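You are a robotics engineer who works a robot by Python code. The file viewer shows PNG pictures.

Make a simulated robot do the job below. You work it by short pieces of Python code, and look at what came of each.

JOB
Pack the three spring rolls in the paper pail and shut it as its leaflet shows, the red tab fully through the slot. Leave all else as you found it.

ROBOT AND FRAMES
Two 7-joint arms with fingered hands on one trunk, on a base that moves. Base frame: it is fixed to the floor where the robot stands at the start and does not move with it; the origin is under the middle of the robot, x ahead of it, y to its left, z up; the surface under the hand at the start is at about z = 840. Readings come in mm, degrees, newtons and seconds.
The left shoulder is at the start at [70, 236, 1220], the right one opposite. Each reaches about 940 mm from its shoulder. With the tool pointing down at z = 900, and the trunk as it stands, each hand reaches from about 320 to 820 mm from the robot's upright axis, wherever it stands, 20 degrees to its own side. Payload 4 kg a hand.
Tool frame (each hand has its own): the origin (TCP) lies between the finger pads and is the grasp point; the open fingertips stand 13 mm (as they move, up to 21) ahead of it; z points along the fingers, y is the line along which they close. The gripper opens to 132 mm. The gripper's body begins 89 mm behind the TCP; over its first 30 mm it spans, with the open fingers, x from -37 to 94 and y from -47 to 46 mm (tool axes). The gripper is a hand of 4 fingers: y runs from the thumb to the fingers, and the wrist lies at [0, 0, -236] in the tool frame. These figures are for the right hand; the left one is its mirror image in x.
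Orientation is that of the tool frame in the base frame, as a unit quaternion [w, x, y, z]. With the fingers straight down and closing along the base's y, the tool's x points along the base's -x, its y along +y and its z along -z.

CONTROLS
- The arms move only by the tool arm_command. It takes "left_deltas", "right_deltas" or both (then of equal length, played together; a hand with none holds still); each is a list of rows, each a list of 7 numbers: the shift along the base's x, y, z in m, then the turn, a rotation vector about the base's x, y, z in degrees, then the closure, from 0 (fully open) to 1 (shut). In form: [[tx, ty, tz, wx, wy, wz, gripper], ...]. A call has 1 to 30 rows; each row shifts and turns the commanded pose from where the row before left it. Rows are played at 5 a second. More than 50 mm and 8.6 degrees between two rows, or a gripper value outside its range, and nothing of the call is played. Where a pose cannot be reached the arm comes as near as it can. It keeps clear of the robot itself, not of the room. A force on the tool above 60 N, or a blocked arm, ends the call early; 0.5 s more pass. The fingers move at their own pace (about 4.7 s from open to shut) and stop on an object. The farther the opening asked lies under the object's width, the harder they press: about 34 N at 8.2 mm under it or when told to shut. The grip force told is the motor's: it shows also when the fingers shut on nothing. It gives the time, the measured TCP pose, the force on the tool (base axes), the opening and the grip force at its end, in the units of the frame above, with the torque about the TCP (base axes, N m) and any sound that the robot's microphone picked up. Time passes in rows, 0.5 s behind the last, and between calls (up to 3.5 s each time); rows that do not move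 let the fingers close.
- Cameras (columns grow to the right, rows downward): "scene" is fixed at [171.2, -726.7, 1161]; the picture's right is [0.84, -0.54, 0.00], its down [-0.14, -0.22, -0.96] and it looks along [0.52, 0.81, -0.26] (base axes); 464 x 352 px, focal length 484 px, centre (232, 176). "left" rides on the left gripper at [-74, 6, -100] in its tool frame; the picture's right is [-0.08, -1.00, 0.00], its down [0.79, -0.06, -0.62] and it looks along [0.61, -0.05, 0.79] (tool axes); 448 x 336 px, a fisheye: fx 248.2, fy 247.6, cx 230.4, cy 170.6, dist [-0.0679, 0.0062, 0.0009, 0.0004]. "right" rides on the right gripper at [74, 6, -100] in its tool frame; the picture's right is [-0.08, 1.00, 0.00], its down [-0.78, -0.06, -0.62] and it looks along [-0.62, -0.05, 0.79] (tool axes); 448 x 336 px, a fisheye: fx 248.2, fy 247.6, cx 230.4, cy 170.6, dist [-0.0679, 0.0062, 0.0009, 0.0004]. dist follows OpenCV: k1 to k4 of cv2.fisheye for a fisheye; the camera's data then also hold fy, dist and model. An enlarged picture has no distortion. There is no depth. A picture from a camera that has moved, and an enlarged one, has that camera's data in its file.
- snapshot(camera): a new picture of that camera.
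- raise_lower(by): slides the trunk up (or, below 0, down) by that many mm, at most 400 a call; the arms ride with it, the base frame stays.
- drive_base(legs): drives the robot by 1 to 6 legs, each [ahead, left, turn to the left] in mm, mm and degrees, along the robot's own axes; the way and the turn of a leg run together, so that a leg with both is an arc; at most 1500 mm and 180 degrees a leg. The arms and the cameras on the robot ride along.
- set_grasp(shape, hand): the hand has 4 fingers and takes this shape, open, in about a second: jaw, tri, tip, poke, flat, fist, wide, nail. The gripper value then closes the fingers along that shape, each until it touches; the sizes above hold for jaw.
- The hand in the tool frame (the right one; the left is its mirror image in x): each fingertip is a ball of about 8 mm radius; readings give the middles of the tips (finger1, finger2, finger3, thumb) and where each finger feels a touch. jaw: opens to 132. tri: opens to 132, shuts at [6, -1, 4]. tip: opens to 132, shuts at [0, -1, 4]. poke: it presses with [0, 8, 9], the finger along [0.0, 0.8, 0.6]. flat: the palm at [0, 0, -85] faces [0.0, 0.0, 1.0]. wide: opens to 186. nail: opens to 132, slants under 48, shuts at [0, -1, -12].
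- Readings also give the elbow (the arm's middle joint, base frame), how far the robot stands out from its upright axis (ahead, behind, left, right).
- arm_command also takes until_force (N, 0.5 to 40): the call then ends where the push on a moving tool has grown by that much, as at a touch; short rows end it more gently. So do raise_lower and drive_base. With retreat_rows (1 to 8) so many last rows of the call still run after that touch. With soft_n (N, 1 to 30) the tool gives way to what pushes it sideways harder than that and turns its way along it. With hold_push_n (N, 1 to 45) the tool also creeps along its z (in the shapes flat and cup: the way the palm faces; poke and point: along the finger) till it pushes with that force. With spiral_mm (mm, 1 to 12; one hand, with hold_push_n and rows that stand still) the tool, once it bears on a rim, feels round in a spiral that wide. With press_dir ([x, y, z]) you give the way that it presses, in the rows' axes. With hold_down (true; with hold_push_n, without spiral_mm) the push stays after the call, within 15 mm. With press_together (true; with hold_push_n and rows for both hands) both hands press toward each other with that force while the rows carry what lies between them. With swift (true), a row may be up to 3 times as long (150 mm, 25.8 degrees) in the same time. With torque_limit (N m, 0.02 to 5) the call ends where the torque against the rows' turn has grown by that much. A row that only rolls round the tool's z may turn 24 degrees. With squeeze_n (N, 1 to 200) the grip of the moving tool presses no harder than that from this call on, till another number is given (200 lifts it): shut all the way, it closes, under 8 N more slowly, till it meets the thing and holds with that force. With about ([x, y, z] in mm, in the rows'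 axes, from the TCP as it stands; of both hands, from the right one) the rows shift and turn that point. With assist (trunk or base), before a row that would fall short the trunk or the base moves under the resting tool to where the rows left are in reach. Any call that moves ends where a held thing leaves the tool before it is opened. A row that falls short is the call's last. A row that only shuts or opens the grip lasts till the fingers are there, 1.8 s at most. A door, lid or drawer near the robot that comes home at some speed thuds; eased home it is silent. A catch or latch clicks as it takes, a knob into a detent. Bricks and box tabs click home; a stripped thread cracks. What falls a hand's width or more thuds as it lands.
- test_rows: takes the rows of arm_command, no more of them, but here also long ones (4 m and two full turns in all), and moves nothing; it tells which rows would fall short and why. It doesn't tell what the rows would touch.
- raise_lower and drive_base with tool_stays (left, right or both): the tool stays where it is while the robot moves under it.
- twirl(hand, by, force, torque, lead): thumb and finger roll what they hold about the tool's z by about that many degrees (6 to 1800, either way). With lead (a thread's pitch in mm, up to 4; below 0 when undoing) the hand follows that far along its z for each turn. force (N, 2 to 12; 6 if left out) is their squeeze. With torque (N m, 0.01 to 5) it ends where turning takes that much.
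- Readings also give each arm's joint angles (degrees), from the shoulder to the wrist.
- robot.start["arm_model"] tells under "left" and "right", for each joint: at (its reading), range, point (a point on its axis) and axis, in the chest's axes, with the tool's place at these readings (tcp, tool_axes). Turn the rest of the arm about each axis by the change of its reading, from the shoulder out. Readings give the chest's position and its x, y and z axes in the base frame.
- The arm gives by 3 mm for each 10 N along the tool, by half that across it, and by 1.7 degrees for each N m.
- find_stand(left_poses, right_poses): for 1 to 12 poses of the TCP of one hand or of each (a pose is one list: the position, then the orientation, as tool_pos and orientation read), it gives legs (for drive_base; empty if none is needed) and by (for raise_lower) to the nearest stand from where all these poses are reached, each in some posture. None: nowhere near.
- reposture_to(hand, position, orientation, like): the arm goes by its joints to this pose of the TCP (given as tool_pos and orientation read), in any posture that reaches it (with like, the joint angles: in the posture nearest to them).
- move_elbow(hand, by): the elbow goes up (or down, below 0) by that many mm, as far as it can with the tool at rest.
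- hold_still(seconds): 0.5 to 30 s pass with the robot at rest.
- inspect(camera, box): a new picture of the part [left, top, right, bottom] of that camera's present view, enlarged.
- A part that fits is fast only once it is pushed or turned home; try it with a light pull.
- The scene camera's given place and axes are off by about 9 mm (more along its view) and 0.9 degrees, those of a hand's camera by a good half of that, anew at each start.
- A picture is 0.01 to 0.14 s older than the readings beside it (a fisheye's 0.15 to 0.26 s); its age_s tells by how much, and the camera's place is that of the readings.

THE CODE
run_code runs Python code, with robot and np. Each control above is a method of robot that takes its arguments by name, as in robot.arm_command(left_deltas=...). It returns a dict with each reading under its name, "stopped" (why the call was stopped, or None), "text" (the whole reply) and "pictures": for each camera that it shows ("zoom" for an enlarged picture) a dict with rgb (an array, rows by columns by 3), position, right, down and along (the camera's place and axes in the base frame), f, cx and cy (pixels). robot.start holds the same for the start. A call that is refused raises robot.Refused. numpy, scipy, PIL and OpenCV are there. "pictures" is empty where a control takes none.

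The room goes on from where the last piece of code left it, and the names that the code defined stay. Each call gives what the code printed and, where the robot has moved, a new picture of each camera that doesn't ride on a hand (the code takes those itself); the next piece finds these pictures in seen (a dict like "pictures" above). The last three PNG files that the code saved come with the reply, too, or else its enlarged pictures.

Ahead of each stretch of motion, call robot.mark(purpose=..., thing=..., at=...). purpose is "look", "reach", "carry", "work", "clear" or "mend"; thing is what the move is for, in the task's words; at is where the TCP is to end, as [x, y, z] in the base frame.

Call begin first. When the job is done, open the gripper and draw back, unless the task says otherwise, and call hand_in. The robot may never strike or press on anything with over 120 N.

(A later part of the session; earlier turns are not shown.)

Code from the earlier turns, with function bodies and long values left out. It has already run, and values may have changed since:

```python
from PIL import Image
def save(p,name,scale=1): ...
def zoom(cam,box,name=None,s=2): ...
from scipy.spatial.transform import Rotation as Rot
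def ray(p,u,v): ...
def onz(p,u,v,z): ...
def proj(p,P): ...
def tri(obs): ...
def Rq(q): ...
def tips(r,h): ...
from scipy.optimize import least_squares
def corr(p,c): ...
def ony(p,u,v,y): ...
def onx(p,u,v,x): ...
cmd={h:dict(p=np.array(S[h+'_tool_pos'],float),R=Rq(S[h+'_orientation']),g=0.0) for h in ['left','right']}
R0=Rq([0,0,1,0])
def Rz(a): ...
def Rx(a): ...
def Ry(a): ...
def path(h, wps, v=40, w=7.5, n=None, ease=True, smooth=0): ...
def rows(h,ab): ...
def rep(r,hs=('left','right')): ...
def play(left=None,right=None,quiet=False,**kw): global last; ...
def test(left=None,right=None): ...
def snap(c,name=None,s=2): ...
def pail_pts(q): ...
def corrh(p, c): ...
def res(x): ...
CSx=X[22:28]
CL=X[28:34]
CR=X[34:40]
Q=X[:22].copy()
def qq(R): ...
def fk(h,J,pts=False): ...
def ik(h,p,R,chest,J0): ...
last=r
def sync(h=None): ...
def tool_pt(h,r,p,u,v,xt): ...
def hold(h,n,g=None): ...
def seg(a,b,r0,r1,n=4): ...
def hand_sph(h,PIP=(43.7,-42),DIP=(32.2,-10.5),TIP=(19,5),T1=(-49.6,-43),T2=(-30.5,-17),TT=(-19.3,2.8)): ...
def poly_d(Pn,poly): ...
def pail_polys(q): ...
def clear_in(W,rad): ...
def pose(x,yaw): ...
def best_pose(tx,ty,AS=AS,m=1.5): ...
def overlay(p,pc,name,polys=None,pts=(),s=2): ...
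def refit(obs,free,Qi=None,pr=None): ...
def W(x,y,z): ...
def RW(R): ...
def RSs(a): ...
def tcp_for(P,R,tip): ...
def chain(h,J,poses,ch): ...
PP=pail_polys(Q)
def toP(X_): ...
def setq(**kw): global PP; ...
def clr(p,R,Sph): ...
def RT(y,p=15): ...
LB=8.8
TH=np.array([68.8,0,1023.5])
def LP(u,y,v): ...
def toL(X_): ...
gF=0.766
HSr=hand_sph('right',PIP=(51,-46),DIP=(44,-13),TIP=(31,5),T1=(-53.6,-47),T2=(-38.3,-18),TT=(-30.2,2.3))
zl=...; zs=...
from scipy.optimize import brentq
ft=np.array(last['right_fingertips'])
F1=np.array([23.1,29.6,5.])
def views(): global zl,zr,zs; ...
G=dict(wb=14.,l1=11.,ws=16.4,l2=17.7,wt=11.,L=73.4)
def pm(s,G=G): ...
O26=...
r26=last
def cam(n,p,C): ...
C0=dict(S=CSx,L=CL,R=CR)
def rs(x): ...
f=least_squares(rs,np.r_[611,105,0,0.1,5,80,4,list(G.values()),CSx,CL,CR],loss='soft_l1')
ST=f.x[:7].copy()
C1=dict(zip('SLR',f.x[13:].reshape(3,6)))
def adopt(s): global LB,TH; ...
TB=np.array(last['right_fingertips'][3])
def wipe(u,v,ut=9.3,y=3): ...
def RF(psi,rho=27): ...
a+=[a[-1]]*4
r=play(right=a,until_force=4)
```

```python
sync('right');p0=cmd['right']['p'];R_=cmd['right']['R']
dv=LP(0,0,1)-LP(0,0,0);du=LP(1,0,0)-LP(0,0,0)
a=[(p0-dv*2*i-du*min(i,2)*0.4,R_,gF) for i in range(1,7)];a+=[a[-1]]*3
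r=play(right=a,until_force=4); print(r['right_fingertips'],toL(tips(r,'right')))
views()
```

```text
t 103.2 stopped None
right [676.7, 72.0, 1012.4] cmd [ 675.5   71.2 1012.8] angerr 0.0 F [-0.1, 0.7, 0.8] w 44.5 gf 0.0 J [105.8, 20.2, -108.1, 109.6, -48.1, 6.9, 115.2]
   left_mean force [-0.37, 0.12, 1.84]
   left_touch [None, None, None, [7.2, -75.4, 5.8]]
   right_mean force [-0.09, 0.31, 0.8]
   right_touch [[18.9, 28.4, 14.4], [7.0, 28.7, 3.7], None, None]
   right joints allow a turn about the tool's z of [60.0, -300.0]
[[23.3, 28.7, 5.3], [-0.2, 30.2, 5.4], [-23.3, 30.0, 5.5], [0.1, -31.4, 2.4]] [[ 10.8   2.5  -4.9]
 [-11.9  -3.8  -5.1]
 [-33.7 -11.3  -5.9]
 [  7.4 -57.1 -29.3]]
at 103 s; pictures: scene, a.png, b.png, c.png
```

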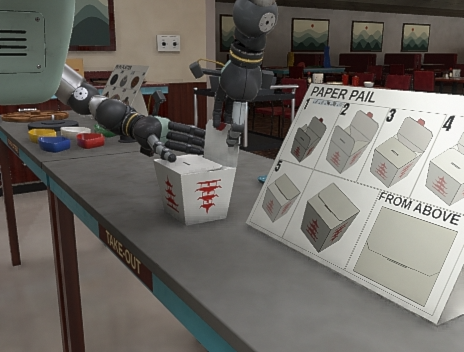

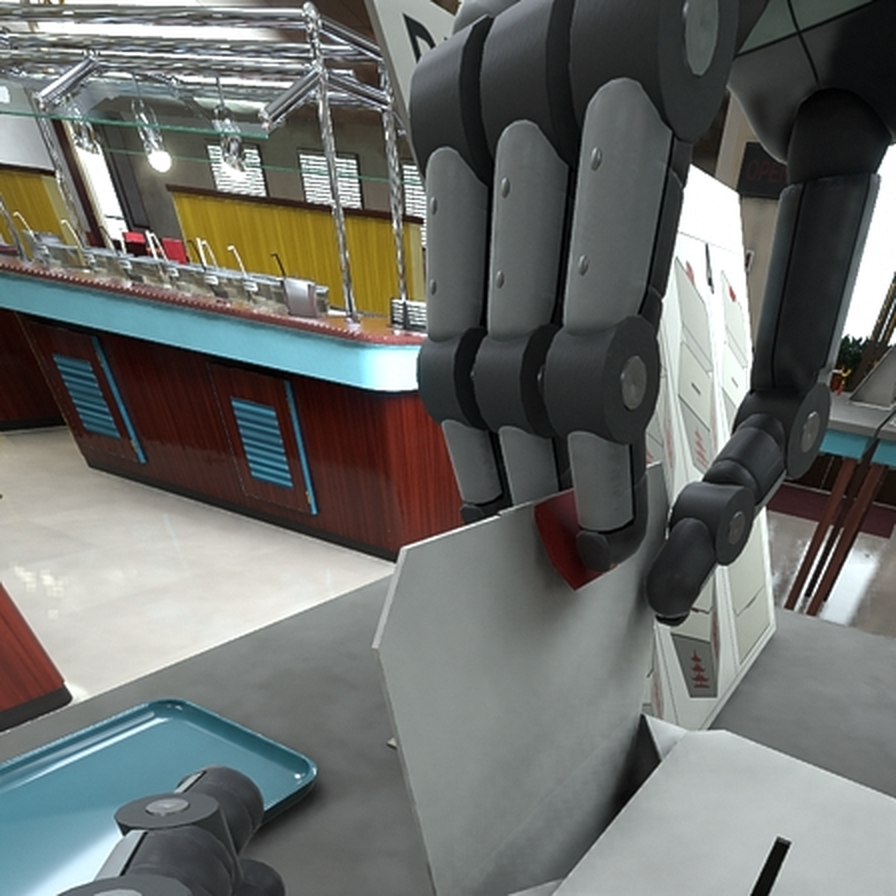

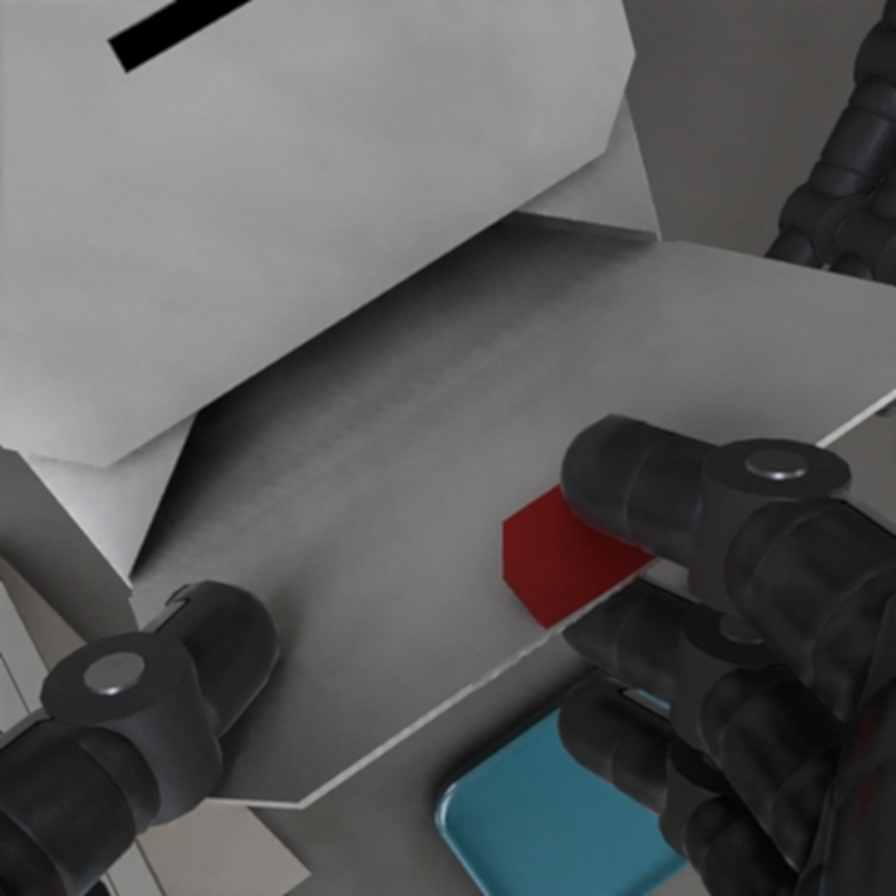

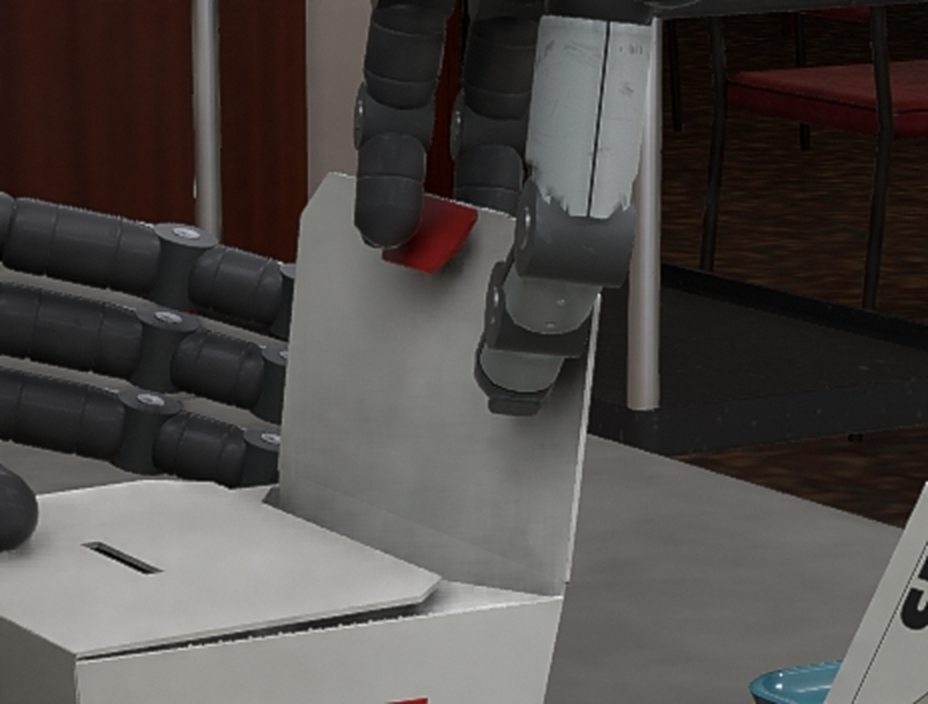

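```python
def fitst(obs,s0,free=(0,1,2,3,4,5,6)):
    free=list(free);n=len(free)
    def rs(x):
        s=np.array(s0,float);s[free]=x[:n];P=pm(s);o=[(s-s0)*np.array([.3,.3,.5,1,.01,.01,.05]),x[n:]/1.0]
        for j,(nm,p,d) in enumerate(obs):
            pc=cam(nm,p,C1);pc['position']=pc['position']+x[n+3*j:n+3*j+3]
            for k,uv in d.items(): o.append((proj(pc,P[k])*2-uv)/2.5)
        return np.concatenate(o)
    f=least_squares(rs,np.r_[np.array(s0,float)[free],np.zeros(3*len(obs))],loss='soft_l1');s=np.array(s0,float);s[free]=f.x[:n]
    print('cx cy yaw pitch lid phi slot',s,'res',f.fun[7+3*len(obs):]);return s
s0=ST.copy();s0[5]=145
s27=fitst([('R',zr,dict(tbR=(548,628),tsR=(503,575),ttR=(503,522),topR=(302,805),rimBR=(130,589),rimBL=(662,241),sfR=(108,40),sbR=(126,73))),
('L',zl,dict(tbL=(535,507),tsL=(555,560),ttL=(575,589),topL=(404,548),chL=(375,650),rimBR=(648,717))),
('S',zs,dict(topL=(329,172),chL=(301,213),tbR=(477,210),tsR=(455,252),ttR=(431,273),ttL=(384,257),rimBR=(563,597),rimFR=(75,657)))],s0)
sync('right');p0=cmd['right']['p'];pdeep=p0.copy()
a=[(p0+dv*k+du*j,R_,gF) for k,j in [(3,0.5),(8,1),(14,1),(20,0),(25,-1),(27,-2)]]
r=play(right=a); print(r['right_fingertips'],toL(tips(r,'right')))
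views()
```

```text
cx cy yaw pitch lid phi slot [611.6 107.3  -2.1   0.9   6.1 151.6  11.7] res [ 0.3  1.2 -0.2  0.9 -0.3  0.5 -0.6 -0.8 -1.3 -1.3 -0.4 -3.2  0.9  0.2
  1.3 -0.3 -0.5 -1.2 -0.4  0.4  0.9  0.5  0.3  1.1  0.2 -0.8 -2.4 -0.4
 -0.6 -0.4 -0.  -0.7  0.6 -0.4  0.2 -1.1 -1.  -0.1 -0.3  1.1 -0.8  2.6
  4.1  0.2]
t 105.0 stopped None
right [679.4, 71.9, 1038.1] cmd [ 681.4   71.8 1039.1] angerr 0.0 F [-1.2, 0.5, -0.4] w 43.6 gf 0.0 J [108.0, 20.8, -106.1, 109.5, -50.0, 9.7, 115.9]
   left_touch [None, None, None, [8.4, -75.6, 6.0]]
   right joints allow a turn about the tool's z of [60.0, -300.0]
[[23.0, 30.8, 6.0], [0.8, 29.9, 5.6], [-23.3, 30.0, 5.5], [0.1, -31.4, 2.4]] [[  9.7   4.5  21.2]
 [-11.   -3.6  20.5]
 [-33.8 -11.3  19.9]
 [  7.2 -57.1  -3.5]]
at 105 s; pictures: scene, a.png, b.png, c.png
```

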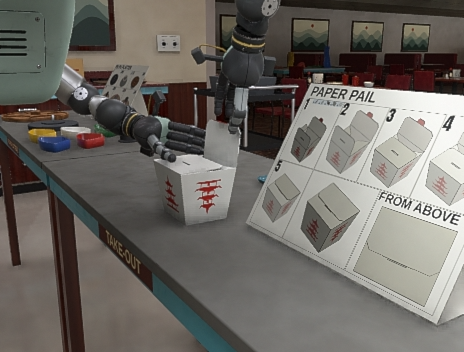

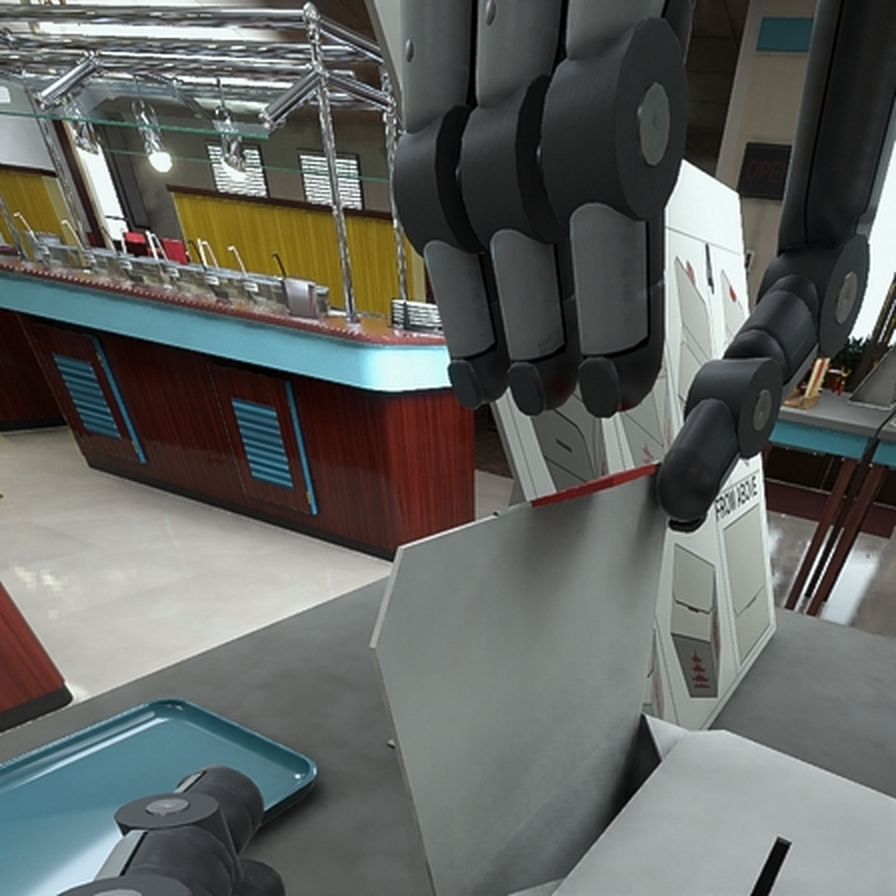

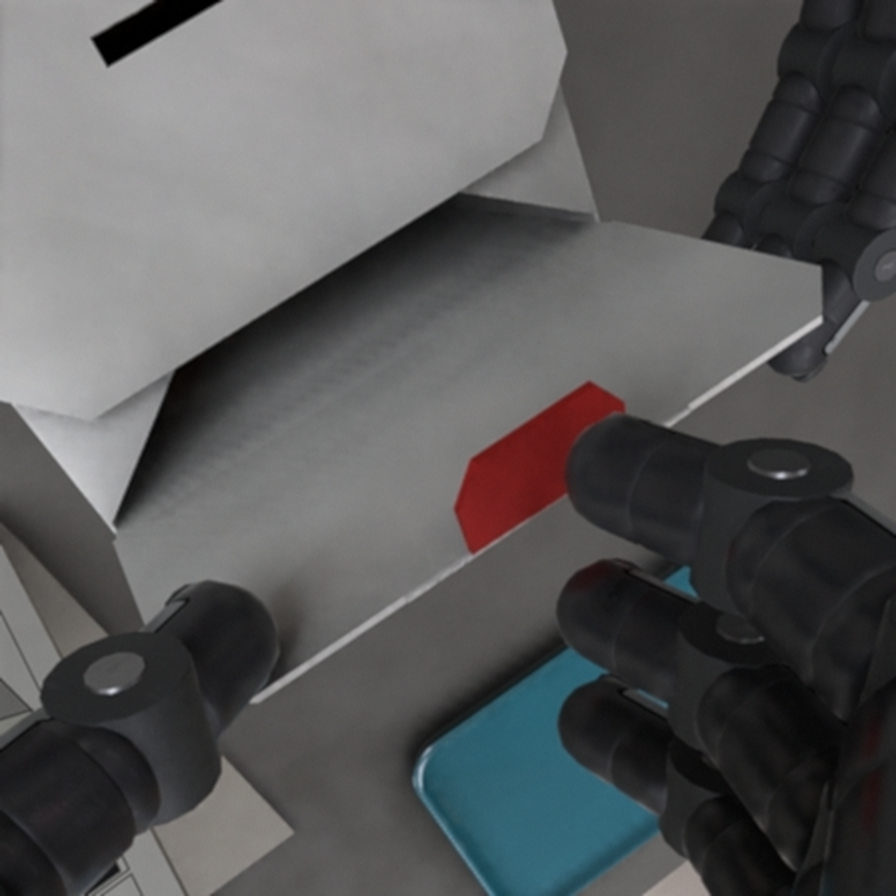

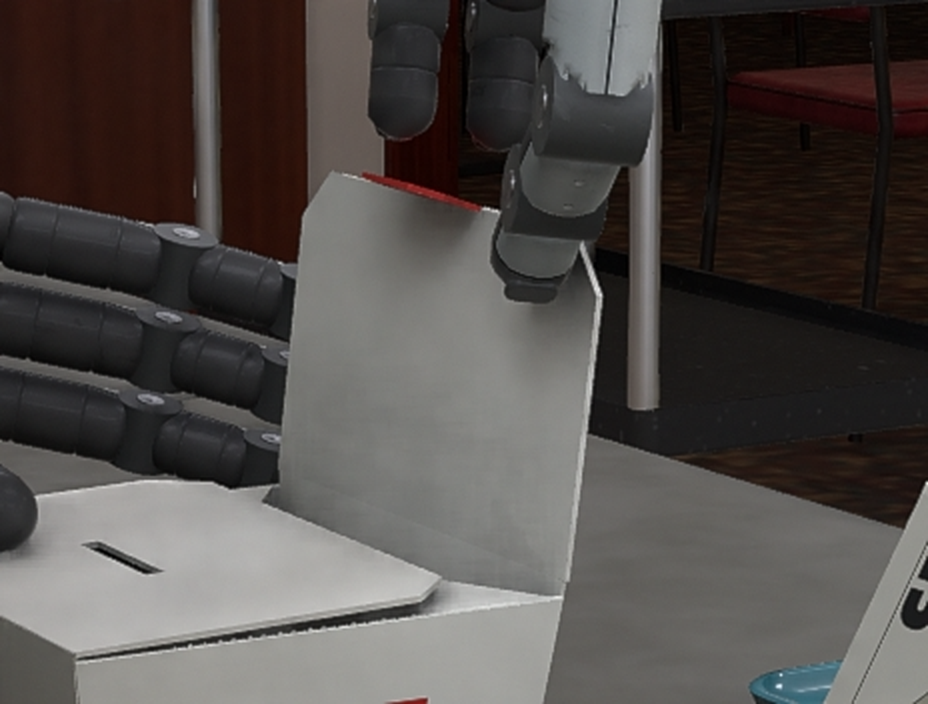

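```python
s0=ST.copy();s0[5]=75
s28=fitst([('R',zr,dict(tbR=(472,554),tsR=(455,509),ttR=(471,459),ttL=(590,381),tsL=(625,403),topR=(255,699),topL=(822,320),chL=(822,266),rimBR=(114,531),rimBL=(599,220),sfR=(92,38),sbR=(108,67),ftR=(95,419),ftL=(543,140))),
('L',zl,dict(tbL=(532,504),tsL=(575,492),ttL=(614,479),ttR=(656,468),topL=(400,547),chL=(373,649),rimBR=(648,717))),
('S',zs,dict(topL=(332,172),chL=(304,213),tbR=(481,208),ttL=(363,175),rimBR=(563,597),rimFR=(75,657),ftR=(440,577),chR=(601,293)))],s0)
print(last['text'])
```

```text
cx cy yaw pitch lid phi slot [610.7 106.9  -2.6   0.9   7.7  80.    2.3] res [ 0.4 -0.3  0.4  0.8  0.8  0.3  0.4  0.3 -1.1 -1.2  0.7 -0.6 -0.5 -0.9
 -0.   1.4 -2.4 -2.   0.1 -3.2 -0.1  0.4 -0.   0.  -0.8  1.7  0.2  0.6
 -0.4 -0.4 -0.6  0.4  0.8  1.1  0.3 -0.2  0.4  0.6 -0.  -1.7 -0.6 -0.3
  0.3 -0.6  0.5 -1.   0.4  0.2 -0.6 -0.3 -3.3  2.4  0.4  0.1  1.7  0.1
 -1.9  0.1]
time: 105.0
left_tool_pos: [644.3, 171.6, 957.4]
left_orientation: [0.515, 0.414, 0.678, -0.322]
left_force: [1.5, 0.0, 2.0]
left_ft_torque: [-0.05, 0.1, -0.01]
left_gripper_width: 131.7
left_finger_force: 0.1
left_shape: jaw
left_fingertips: [[-23.0, 73.7, 4.9], [0.3, 74.0, 5.0], [23.3, 74.0, 4.8], [-0.5, -75.6, 4.0]]
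left_touch: [-, -, -, [8.4, -75.6, 6.0]]
left_joint angles: [45.9, 81.9, -93.1, 120.7, 9.1, 21.3, 142.6]
left_elbow: [331.0, 575.9, 1232.8]
right_tool_pos: [679.4, 71.9, 1038.1]
right_orientation: [-0.021, 0.196, 0.956, 0.216]
right_force: [-1.2, 0.5, -0.4]
right_ft_torque: [0.0, -0.01, 0.01]
right_gripper_width: 43.6
right_finger_force: 0.0
right_shape: wide
right_fingertips: [[23.0, 30.8, 6.0], [0.8, 29.9, 5.6], [-23.3, 30.0, 5.5], [0.1, -31.4, 2.4]]
right_joint angles: [108.0, 20.8, -106.1, 109.5, -50.0, 9.7, 115.9]
right_elbow: [593.7, -333.4, 1381.6]
right joints allow a turn about the tool's z of: [60.0, -300.0]
trunk travel left (down, up): [-769.0, 171.0]
robot x, y, heading: [198.4, -3.0, -0.2]
stands out: [532.0, 288.0, 648.0, 396.0]
chest position: [204.5, 1.2, 1289.3]
chest axes: [[1.0, -0.003, -0.0028], [0.003, 1.0, -0.0013], [0.0028, 0.0013, 1.0]]
at 105 s; pictures: none, as the robot has not moved
```

```python
adopt(s28);sync('right');ft=np.array(last['right_fingertips']);FM=np.array([11.6,29.7,5.4])
R_=cmd['right']['R'];print(toL(cmd['right']['p']+R_.apply(FM)))
dv=LP(0,0,1)-LP(0,0,0);du=LP(1,0,0)-LP(0,0,0)
def fork(u,v,dpsi,y=0):
    R=Rot.from_rotvec(dv*np.radians(dpsi))*R_;return (tcp_for(LP(u,y,v),R,FM),R,gF)
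a=[fork(2,16,0),fork(2,11,0),fork(2,7,0),fork(2,3,0),fork(2,-1,-1),fork(1.8,-4,-4),fork(1.5,-6,-8),fork(1.2,-7,-11),fork(1,-7.5,-14)];a+=[a[-1]]*4
robot.mark(purpose='work',thing='crease the red tab further',at=a[-1][0].round().tolist())
r=play(right=a,until_force=5); print(r['right_fingertips'],toL(tips(r,'right')),r['right_ft_torque'])
views()
```

```text
[ 4.  -0.7 20.8]
t 107.7 stopped None
right [672.6, 73.1, 1011.8] cmd [ 670.6   73.5 1010.8] angerr 0.6 F [0.0, 0.4, 0.2] w 44.5 gf 0.0 J [106.2, 17.9, -106.6, 112.8, -52.6, -0.4, 132.0]
   left_mean force [-0.41, -0.27, 1.83]
   left_touch [None, None, None, [7.7, -74.4, 5.4]]
   right_mean force [-0.06, 0.07, -0.22]
   right_touch [[17.8, 28.9, 15.0], [6.3, 26.8, 3.2], None, None]
   right joints allow a turn about the tool's z of [40.0, -320.0]
[[22.2, 30.0, 4.6], [0.0, 30.0, 5.1], [-23.3, 30.0, 5.5], [0.1, -31.4, 2.4]] [[  8.5   5.3  -5.6]
 [-10.3  -6.4  -5.5]
 [-30.1 -18.8  -5.4]
 [ 19.3 -53.8 -31.1]] [-0.02, 0.03, -0.01]
at 108 s; pictures: scene, a.png, b.png, c.png
```

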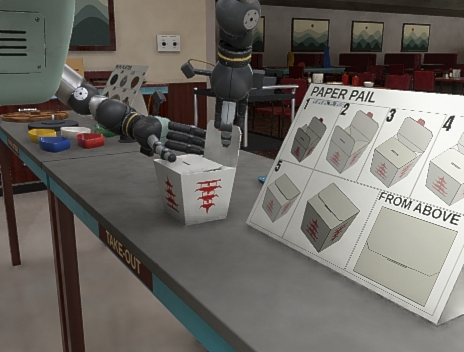

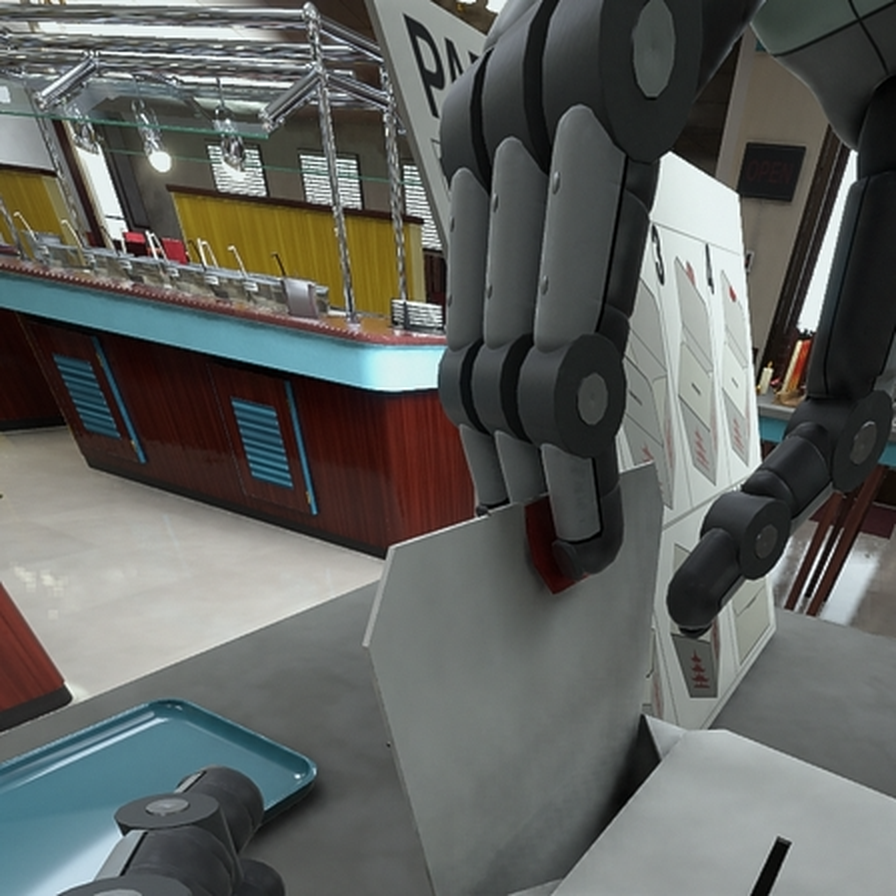

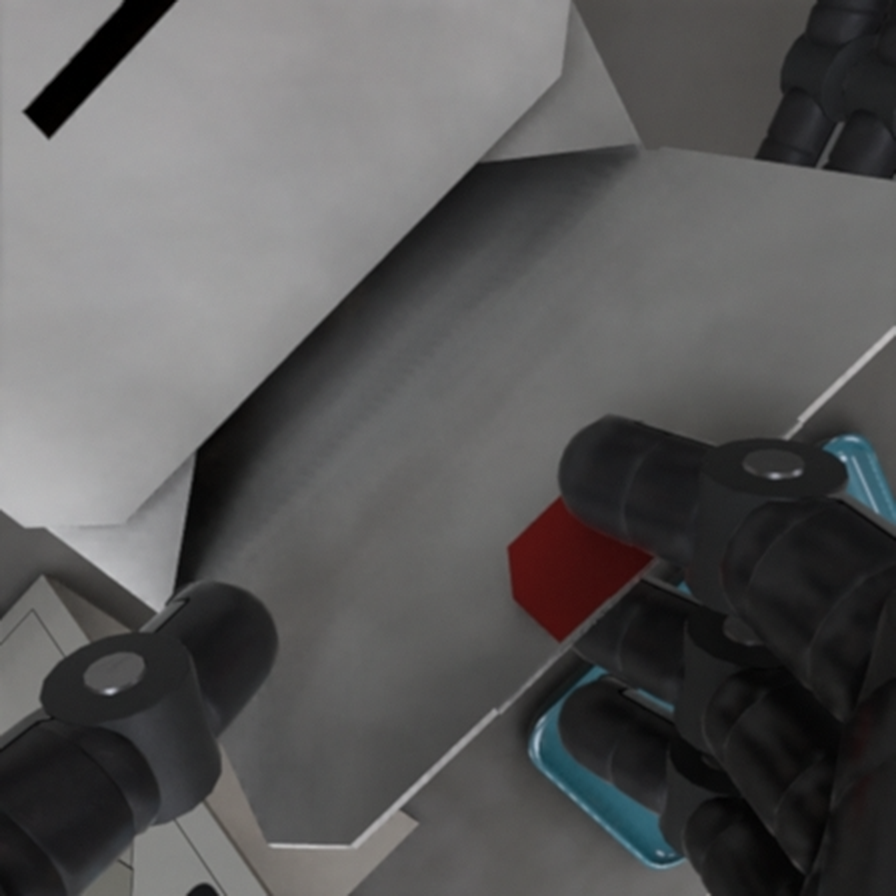

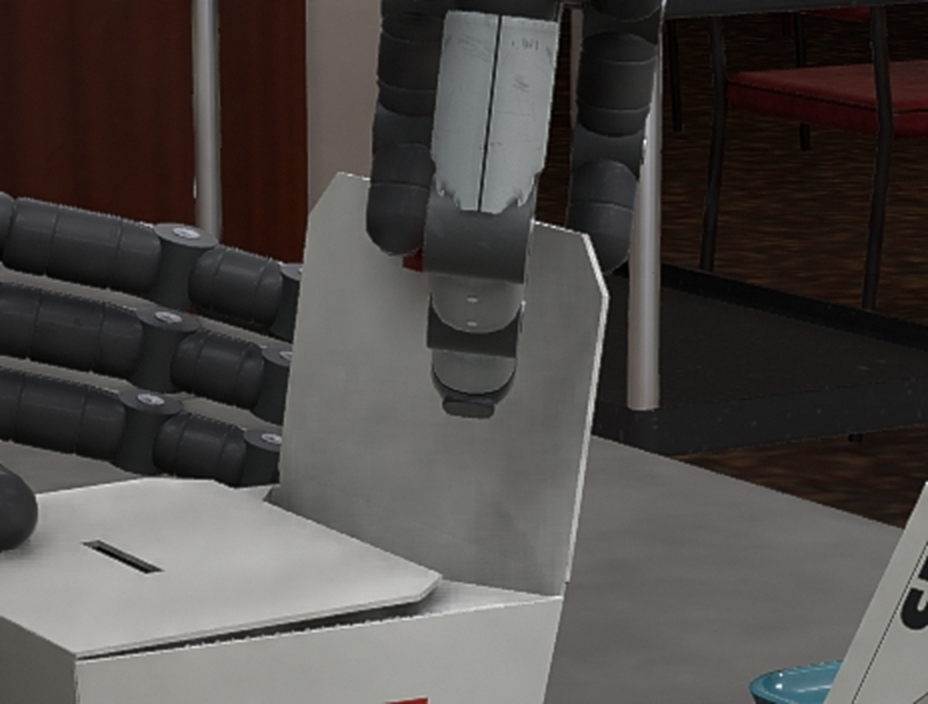

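```python
s0=s28.copy();s0[5]=160
s29=fitst([('R',zr,dict(tbR=(562,641),tsR=(513,596),ttR=(508,548),topR=(355,846),chR=(271,844),rimBL=(643,149),sfR=(23,111),sbR=(49,139),ftR=(126,523),ftL=(561,76))),
('L',zl,dict(tbL=(525,506),tsL=(532,563),ttL=(554,594),topL=(392,547),chL=(365,648),topR=(654,462),rimBR=(648,717))),
('S',zs,dict(topL=(339,172),chL=(310,213),ttL=(404,267),rimBR=(563,597),rimFR=(75,657),topR=(584,235),chR=(607,293)))],s0)
```

```text
cx cy yaw pitch lid phi slot [611.  107.4  -2.5   0.9   8.9 165.5   2. ] res [ 0.4  1.   0.5  1.2  0.6 -0.5 -1.2 -1.3 -0.1 -0.6 -0.3 -4.7  0.3  0.6
 -0.1  0.  -0.5  0.4 -0.   0.2 -0.9 -0.7  1.6  0.4  0.4  0.1 -0.1  1.1
  0.1 -1.  -0.1  0.2 -1.2 -0.1  0.2 -0.4  0.4 -0.8  0.7 -0.4 -2.8  2.3
  1.1  0.  -0.2  0.1 -1.7  0.3]
at 108 s; pictures: none, as the robot has not moved
```

```python
a=[fork(1,-8.2,-16),fork(1,-9,-18.5)];a+=[a[-1]]*4
r=play(right=a,until_force=5); print(r['right_fingertips'],toL(tips(r,'right')),r['right_ft_torque'])
zl30=zoom('left',[70,0,350,4])
if not r['stopped']:
    a=[fork(1.5,-6,-14),fork(2.5,-2,-9),fork(3,4,-5),fork(3,10,-3),fork(3,15,-2)]
    r=play(right=a); print(toL(tips(r,'right')))
views()
Image.fromarray(np.hstack([zl30['rgb'][180:350,170:380],zl['rgb'][180:350,170:380]])).resize((1260,510),Image.LANCZOS).save('d.png')
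save(zl,'a.png',2)
```

```text
t 109.4 stopped None
right [669.9, 73.8, 1009.3] cmd [ 668.1   74.2 1009.7] angerr 0.2 F [0.2, -0.5, 0.1] w 43.5 gf 0.1 J [106.1, 16.8, -106.1, 113.6, -54.5, -2.6, 138.1]
   left_mean force [-0.36, -0.36, 1.82]
   left_touch [None, None, None, [7.9, -75.1, 5.3]]
   right_mean force [0.01, 0.21, 0.74]
   right_touch [[18.0, 36.2, 8.7], [6.7, 25.8, 4.5], None, None]
   right joints allow a turn about the tool's z of [40.0, -330.0]
[[22.4, 29.6, 4.3], [0.3, 30.2, 5.5], [-23.3, 30.0, 5.5], [0.1, -31.4, 2.4]] [[  8.2   5.8  -8.3]
 [-10.1  -6.8  -8.7]
 [-28.7 -21.2  -8.4]
 [ 23.5 -52.  -33.9]] [0.0, -0.02, 0.0]
t 110.8 stopped None
right [680.4, 71.7, 1032.9] cmd [ 678.4   72.6 1032.4] angerr 0.4 F [0.3, 0.8, -0.2] w 44.0 gf 0.0 J [107.9, 20.3, -106.4, 109.8, -50.1, 8.2, 118.0]
   left_touch [None, None, None, [8.4, -75.1, 6.4]]
   right joints allow a turn about the tool's z of [60.0, -310.0]
[[ 11.9   3.3  15.6]
 [ -9.8  -5.9  16.1]
 [-31.5 -12.9  16.6]
 [  9.8 -57.3  -8.9]]
at 111 s; pictures: scene, c.png, d.png, a.png
```

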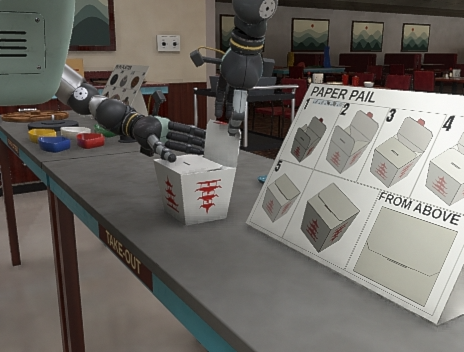

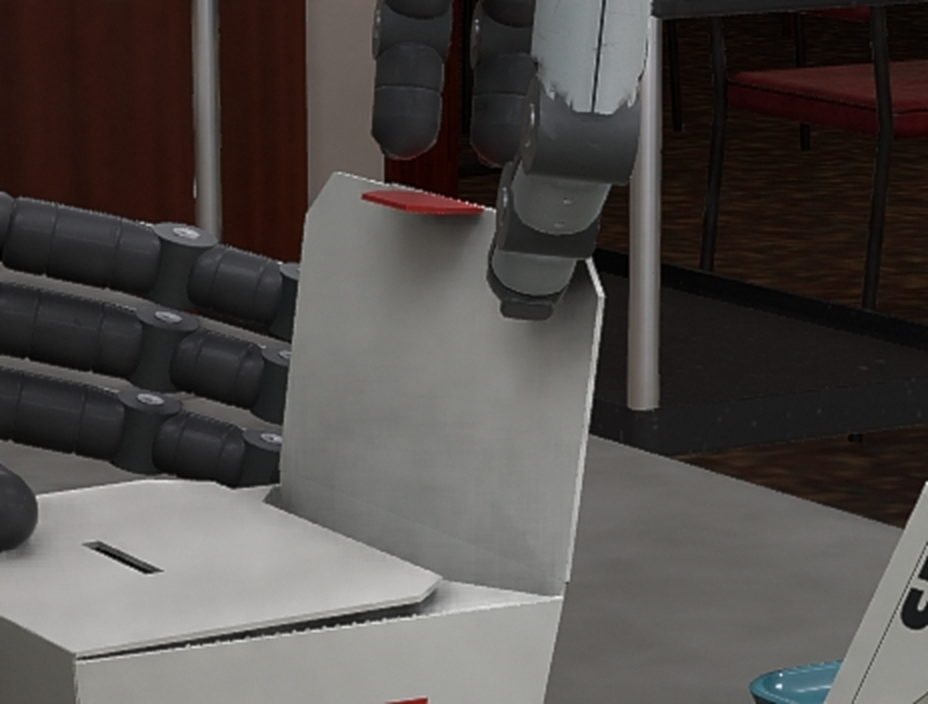

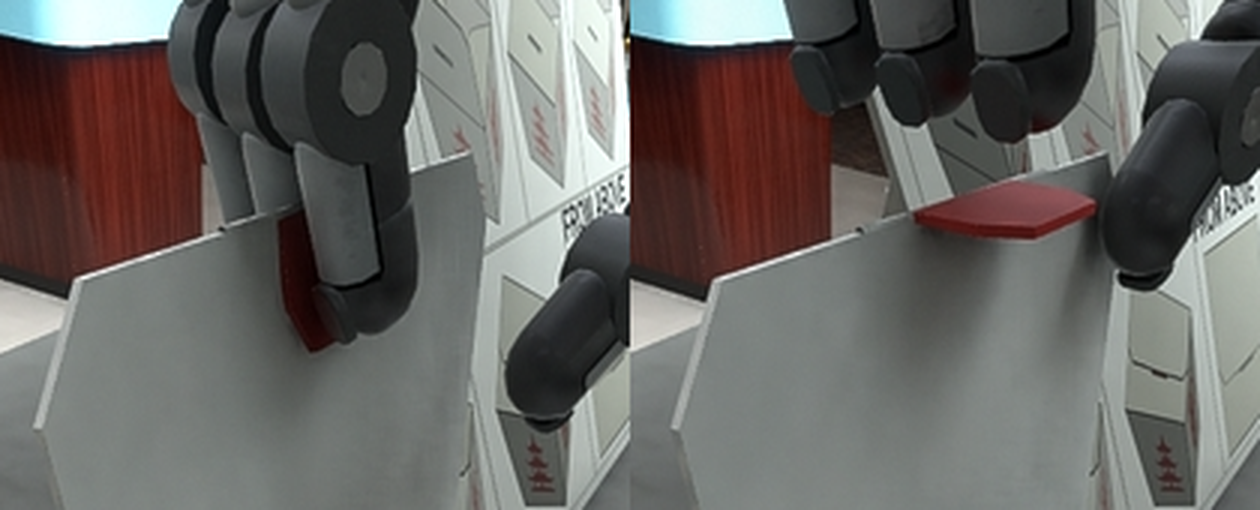

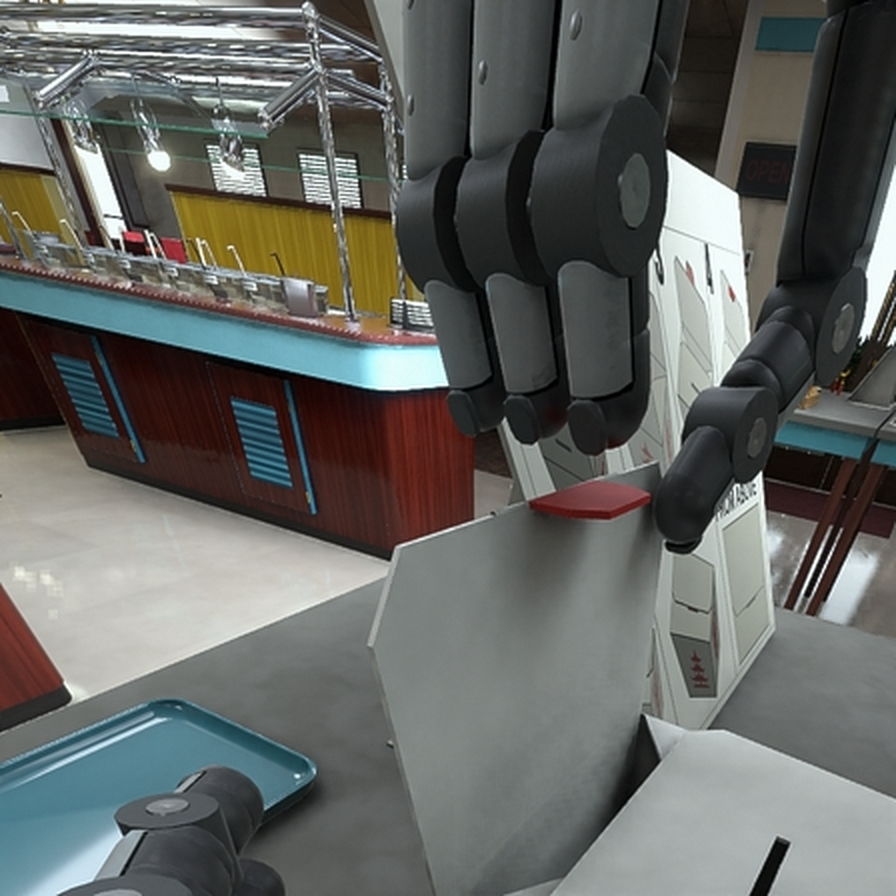

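```python
s0=s29.copy();s0[5]=100
s30=fitst([('L',zl,dict(tbL=(530,505),tsL=(570,516),ttL=(609,517),ttR=(650,498),topL=(397,547),chL=(369,648),rimBR=(648,717),sbR=(777,839),sfR=(791,843))),
('S',zs,dict(topL=(336,172),chL=(307,213),ttL=(362,195),tbR=(483,210),rimBR=(563,597),rimFR=(75,657),chR=(604,293),ftR=(440,576)))],s0)
adopt(s30);sync('right');F1=np.array([23,29.8,5.2])
def RC(t): return RW(Ry(t)*Rx(-3)*R0)
def lidpose(b,R=None,y=2):
    t=np.radians(b);R=np.interp(b,[-9,80],[65,54]) if R is None else R;Rr=RC(np.interp(b,[-9,60],[4,-8]))
    return (tcp_for(W(58.5-R*np.sin(t)+8.7*np.cos(t),y,950.5+R*np.cos(t)+10.5*np.sin(t)),Rr,F1),Rr,gF)
Rm=RW(Ry(8)*Rz(-10)*Rx(13)*R0)
a=path('right',[(tcp_for(LP(6,3,26),Rm,F1),Rm,gF),(tcp_for(LP(-15,2,16),RC(4),F1),RC(4),gF),(tcp_for(LP(-14,2,-9),RC(4),F1),RC(4),gF)],v=14,smooth=0.5)
b=[lidpose(x) for x in (-8,0,9,18,27,36,45,53,60,65,68)]
setq(tB=9.5);PP.pop('tab');print([clr(p,R,HSr) for p,R,g in a]);t=test(right=a+b)
if t.startswith('every'):
    robot.mark(purpose='work',thing='fold the tab flap down, red tab into the slot',at=lidpose(90)[0].round().tolist())
    r=play(right=a+b); print(toP(tips(r,'right')))
    def views2():
        global zl,zr,zs
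        def bx(c,P,w):
            p=snap(c);u=proj(cam(c[0].upper(),p,C1),P);H_,W_=p['rgb'].shape[:2];return [int(max(u[0]-w,0)),int(max(u[1]-w*0.75,0)),int(min(u[0]+w,W_)),int(min(u[1]+w*0.75,H_))]
        P=W(-16,0,955)
        zl=zoom('left',bx('left',P,45),'a.png');zr=zoom('right',bx('right',P,70),'b.png');zs=zoom('scene',bx('scene',W(-5,0,955),45),'c.png')
    views2()
```

```text
cx cy yaw pitch lid phi slot [611.1 107.1  -2.7   0.8   8.2  96.6   2.5] res [-1.3  0.1 -0.3 -0.6  0.4 -0.3  0.   0.4  0.1  1.5  0.3 -0.8 -1.2 -0.1
  0.7 -0.3  0.3  0.4 -0.  -0.6  0.4 -1.  -0.4  0.4  0.7 -0.6 -3.2  2.4
  0.4  0.1 -2.2  0.2  1.8  0.1]
[('fB', -0.9), ('fB', -4.4), ('fB', 4.5), ('fB', 14.3), ('fB', 14.4), ('fB', 13.2), ('fB', 7.9), ('fB', 5.8), ('fB', 5.1)]
every row is in reach
right fingertips at the last pose, as now bent (base frame): [[621.0, 109.0, 981.0], [643.0, 107.0, 985.0], [666.0, 107.0, 988.0], [640.0, 47.0, 990.0]]
t 115.2 stopped None
right [640.3, 76.8, 991.6] cmd [642.   78.1 990.9] angerr 0.5 F [0.9, 1.2, 1.7] w 44.3 gf 0.1 J [116.2, -7.2, -113.9, 102.0, -63.6, 13.9, 110.6]
   left_touch [None, None, None, [8.3, -74.3, 6.5]]
   right_touch [[27.6, 30.8, 14.8], None, None, None]
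   right joints allow a turn about the tool's z of [60.0, -140.0]
[[  8.6   0.7 981.9]
 [ 32.   -0.2 985.3]
 [ 54.6   0.8 987.8]
 [ 30.5 -60.4 990.7]]
at 115 s; pictures: scene, a.png, b.png, c.png
```

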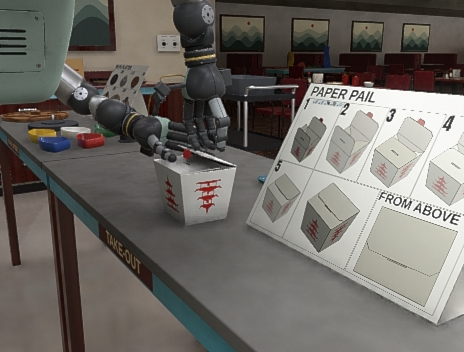

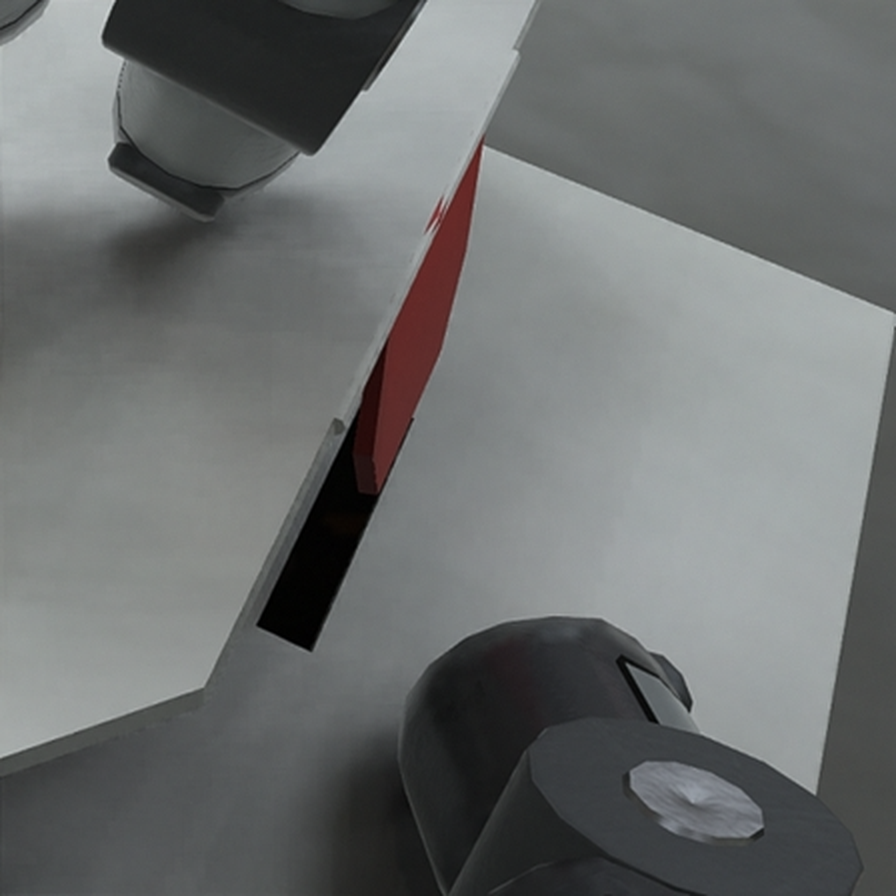

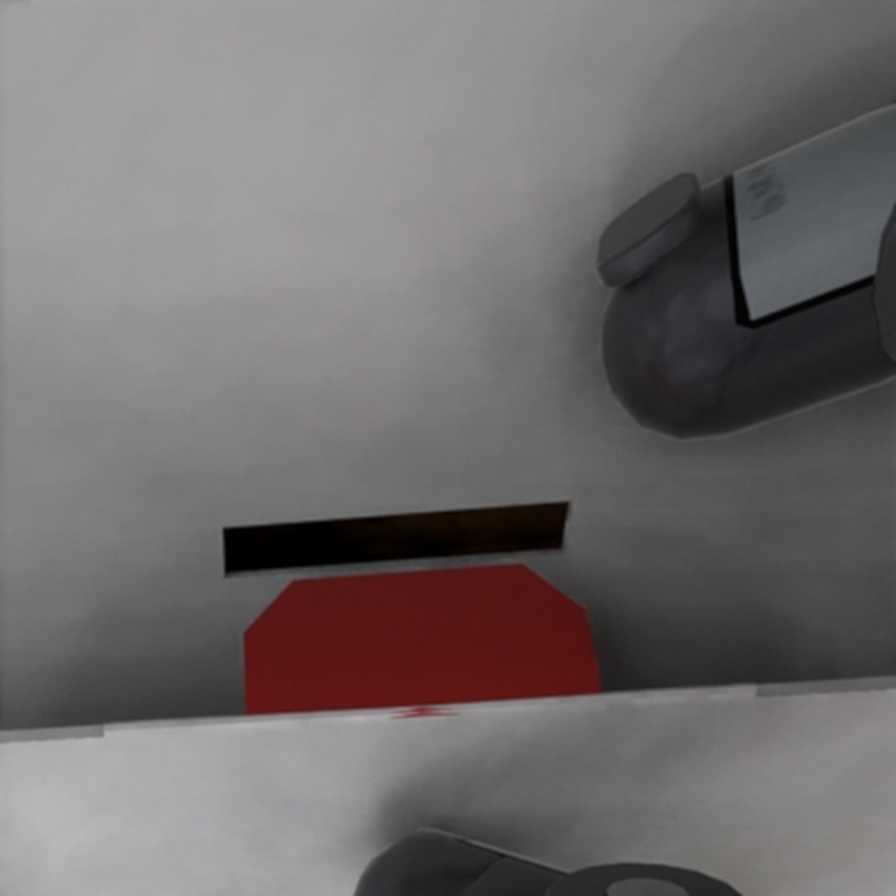

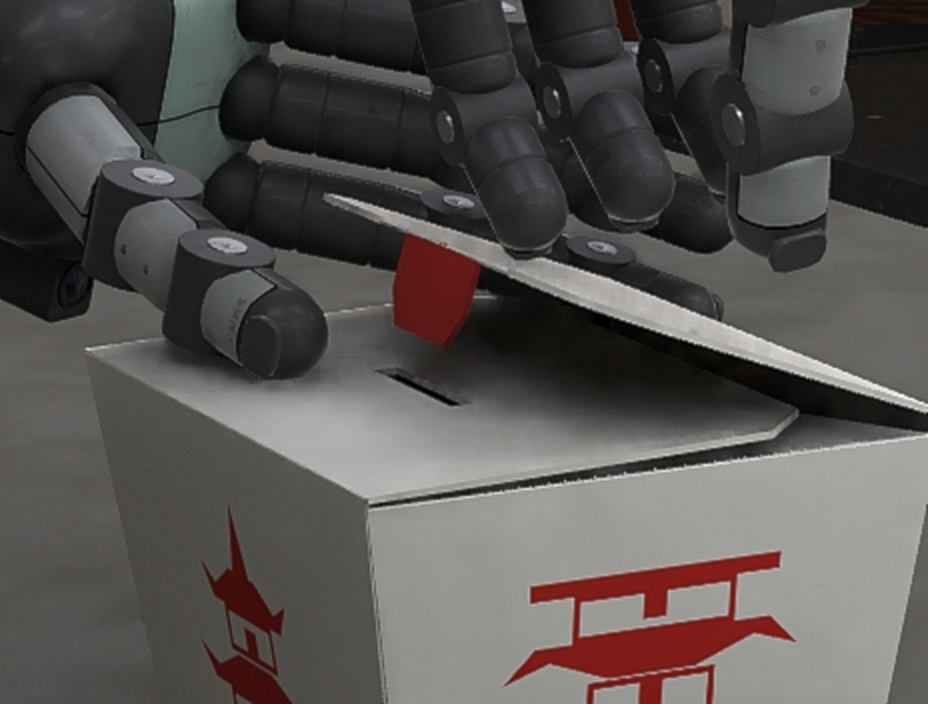

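```python
L_=cam('L',zl,C1);R__=cam('R',zr,C1);S_=cam('S',zs,C1)
def T2(l,r_): 
    X_,e=tri([(L_,l[0]/2,l[1]/2),(R__,r_[0]/2,r_[1]/2)]);return toP(X_),round(e[0],1)
tipf=T2((377,494),(523,564));sf=T2((313,651),(570,502));sb=T2((257,626),(563,549));sfr=T2((413,418),(223,528))
print(tipf,sf,sb,sfr)
hb=np.array([58.5,950.5]);rad=lambda X_:np.linalg.norm(X_[[0,2]]-hb)
print('radius tip front',rad(tipf[0]),'slot front',rad(sf[0]),'slot back',rad(sb[0]), 'thickness',18/61*4.5)
```

```text
(array([-15.6,  12.5, 962.7]), np.float64(1.3)) (array([-17.4,  19. , 951. ]), np.float64(1.2)) (array([-12.7,  19. , 950.9]), np.float64(1.4)) (array([-17.3, -16.4, 950.8]), np.float64(1.3))
radius tip front 75.13780251548238 slot front 75.88503434126444 slot back 71.22548973304997 thickness 1.3278688524590163
at 115 s; pictures: none, as the robot has not moved
```

```python
sync('right')
r=play(right=[lidpose(x) for x in (70,72,74,76,78,80)],until_force=3.5); print(toP(tips(r,'right')))
views2()
```

```text
t 116.7 stopped None
right [638.8, 77.6, 979.9] cmd [638.5  78.3 980.1] angerr 0.2 F [0.6, -0.2, 0.8] w 44.3 gf 0.0 J [115.0, -8.2, -114.7, 101.9, -63.4, 12.0, 111.4]
   left_touch [None, None, None, [8.2, -75.4, 6.2]]
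   right_touch [[28.1, 28.6, 14.4], None, None, None]
   right joints allow a turn about the tool's z of [60.0, -130.0]
[[  6.8   1.3 969.9]
 [ 30.5   0.5 973.5]
 [ 53.1   1.5 976.2]
 [ 28.9 -59.6 979.2]]
at 117 s; pictures: scene, a.png, b.png, c.png
```

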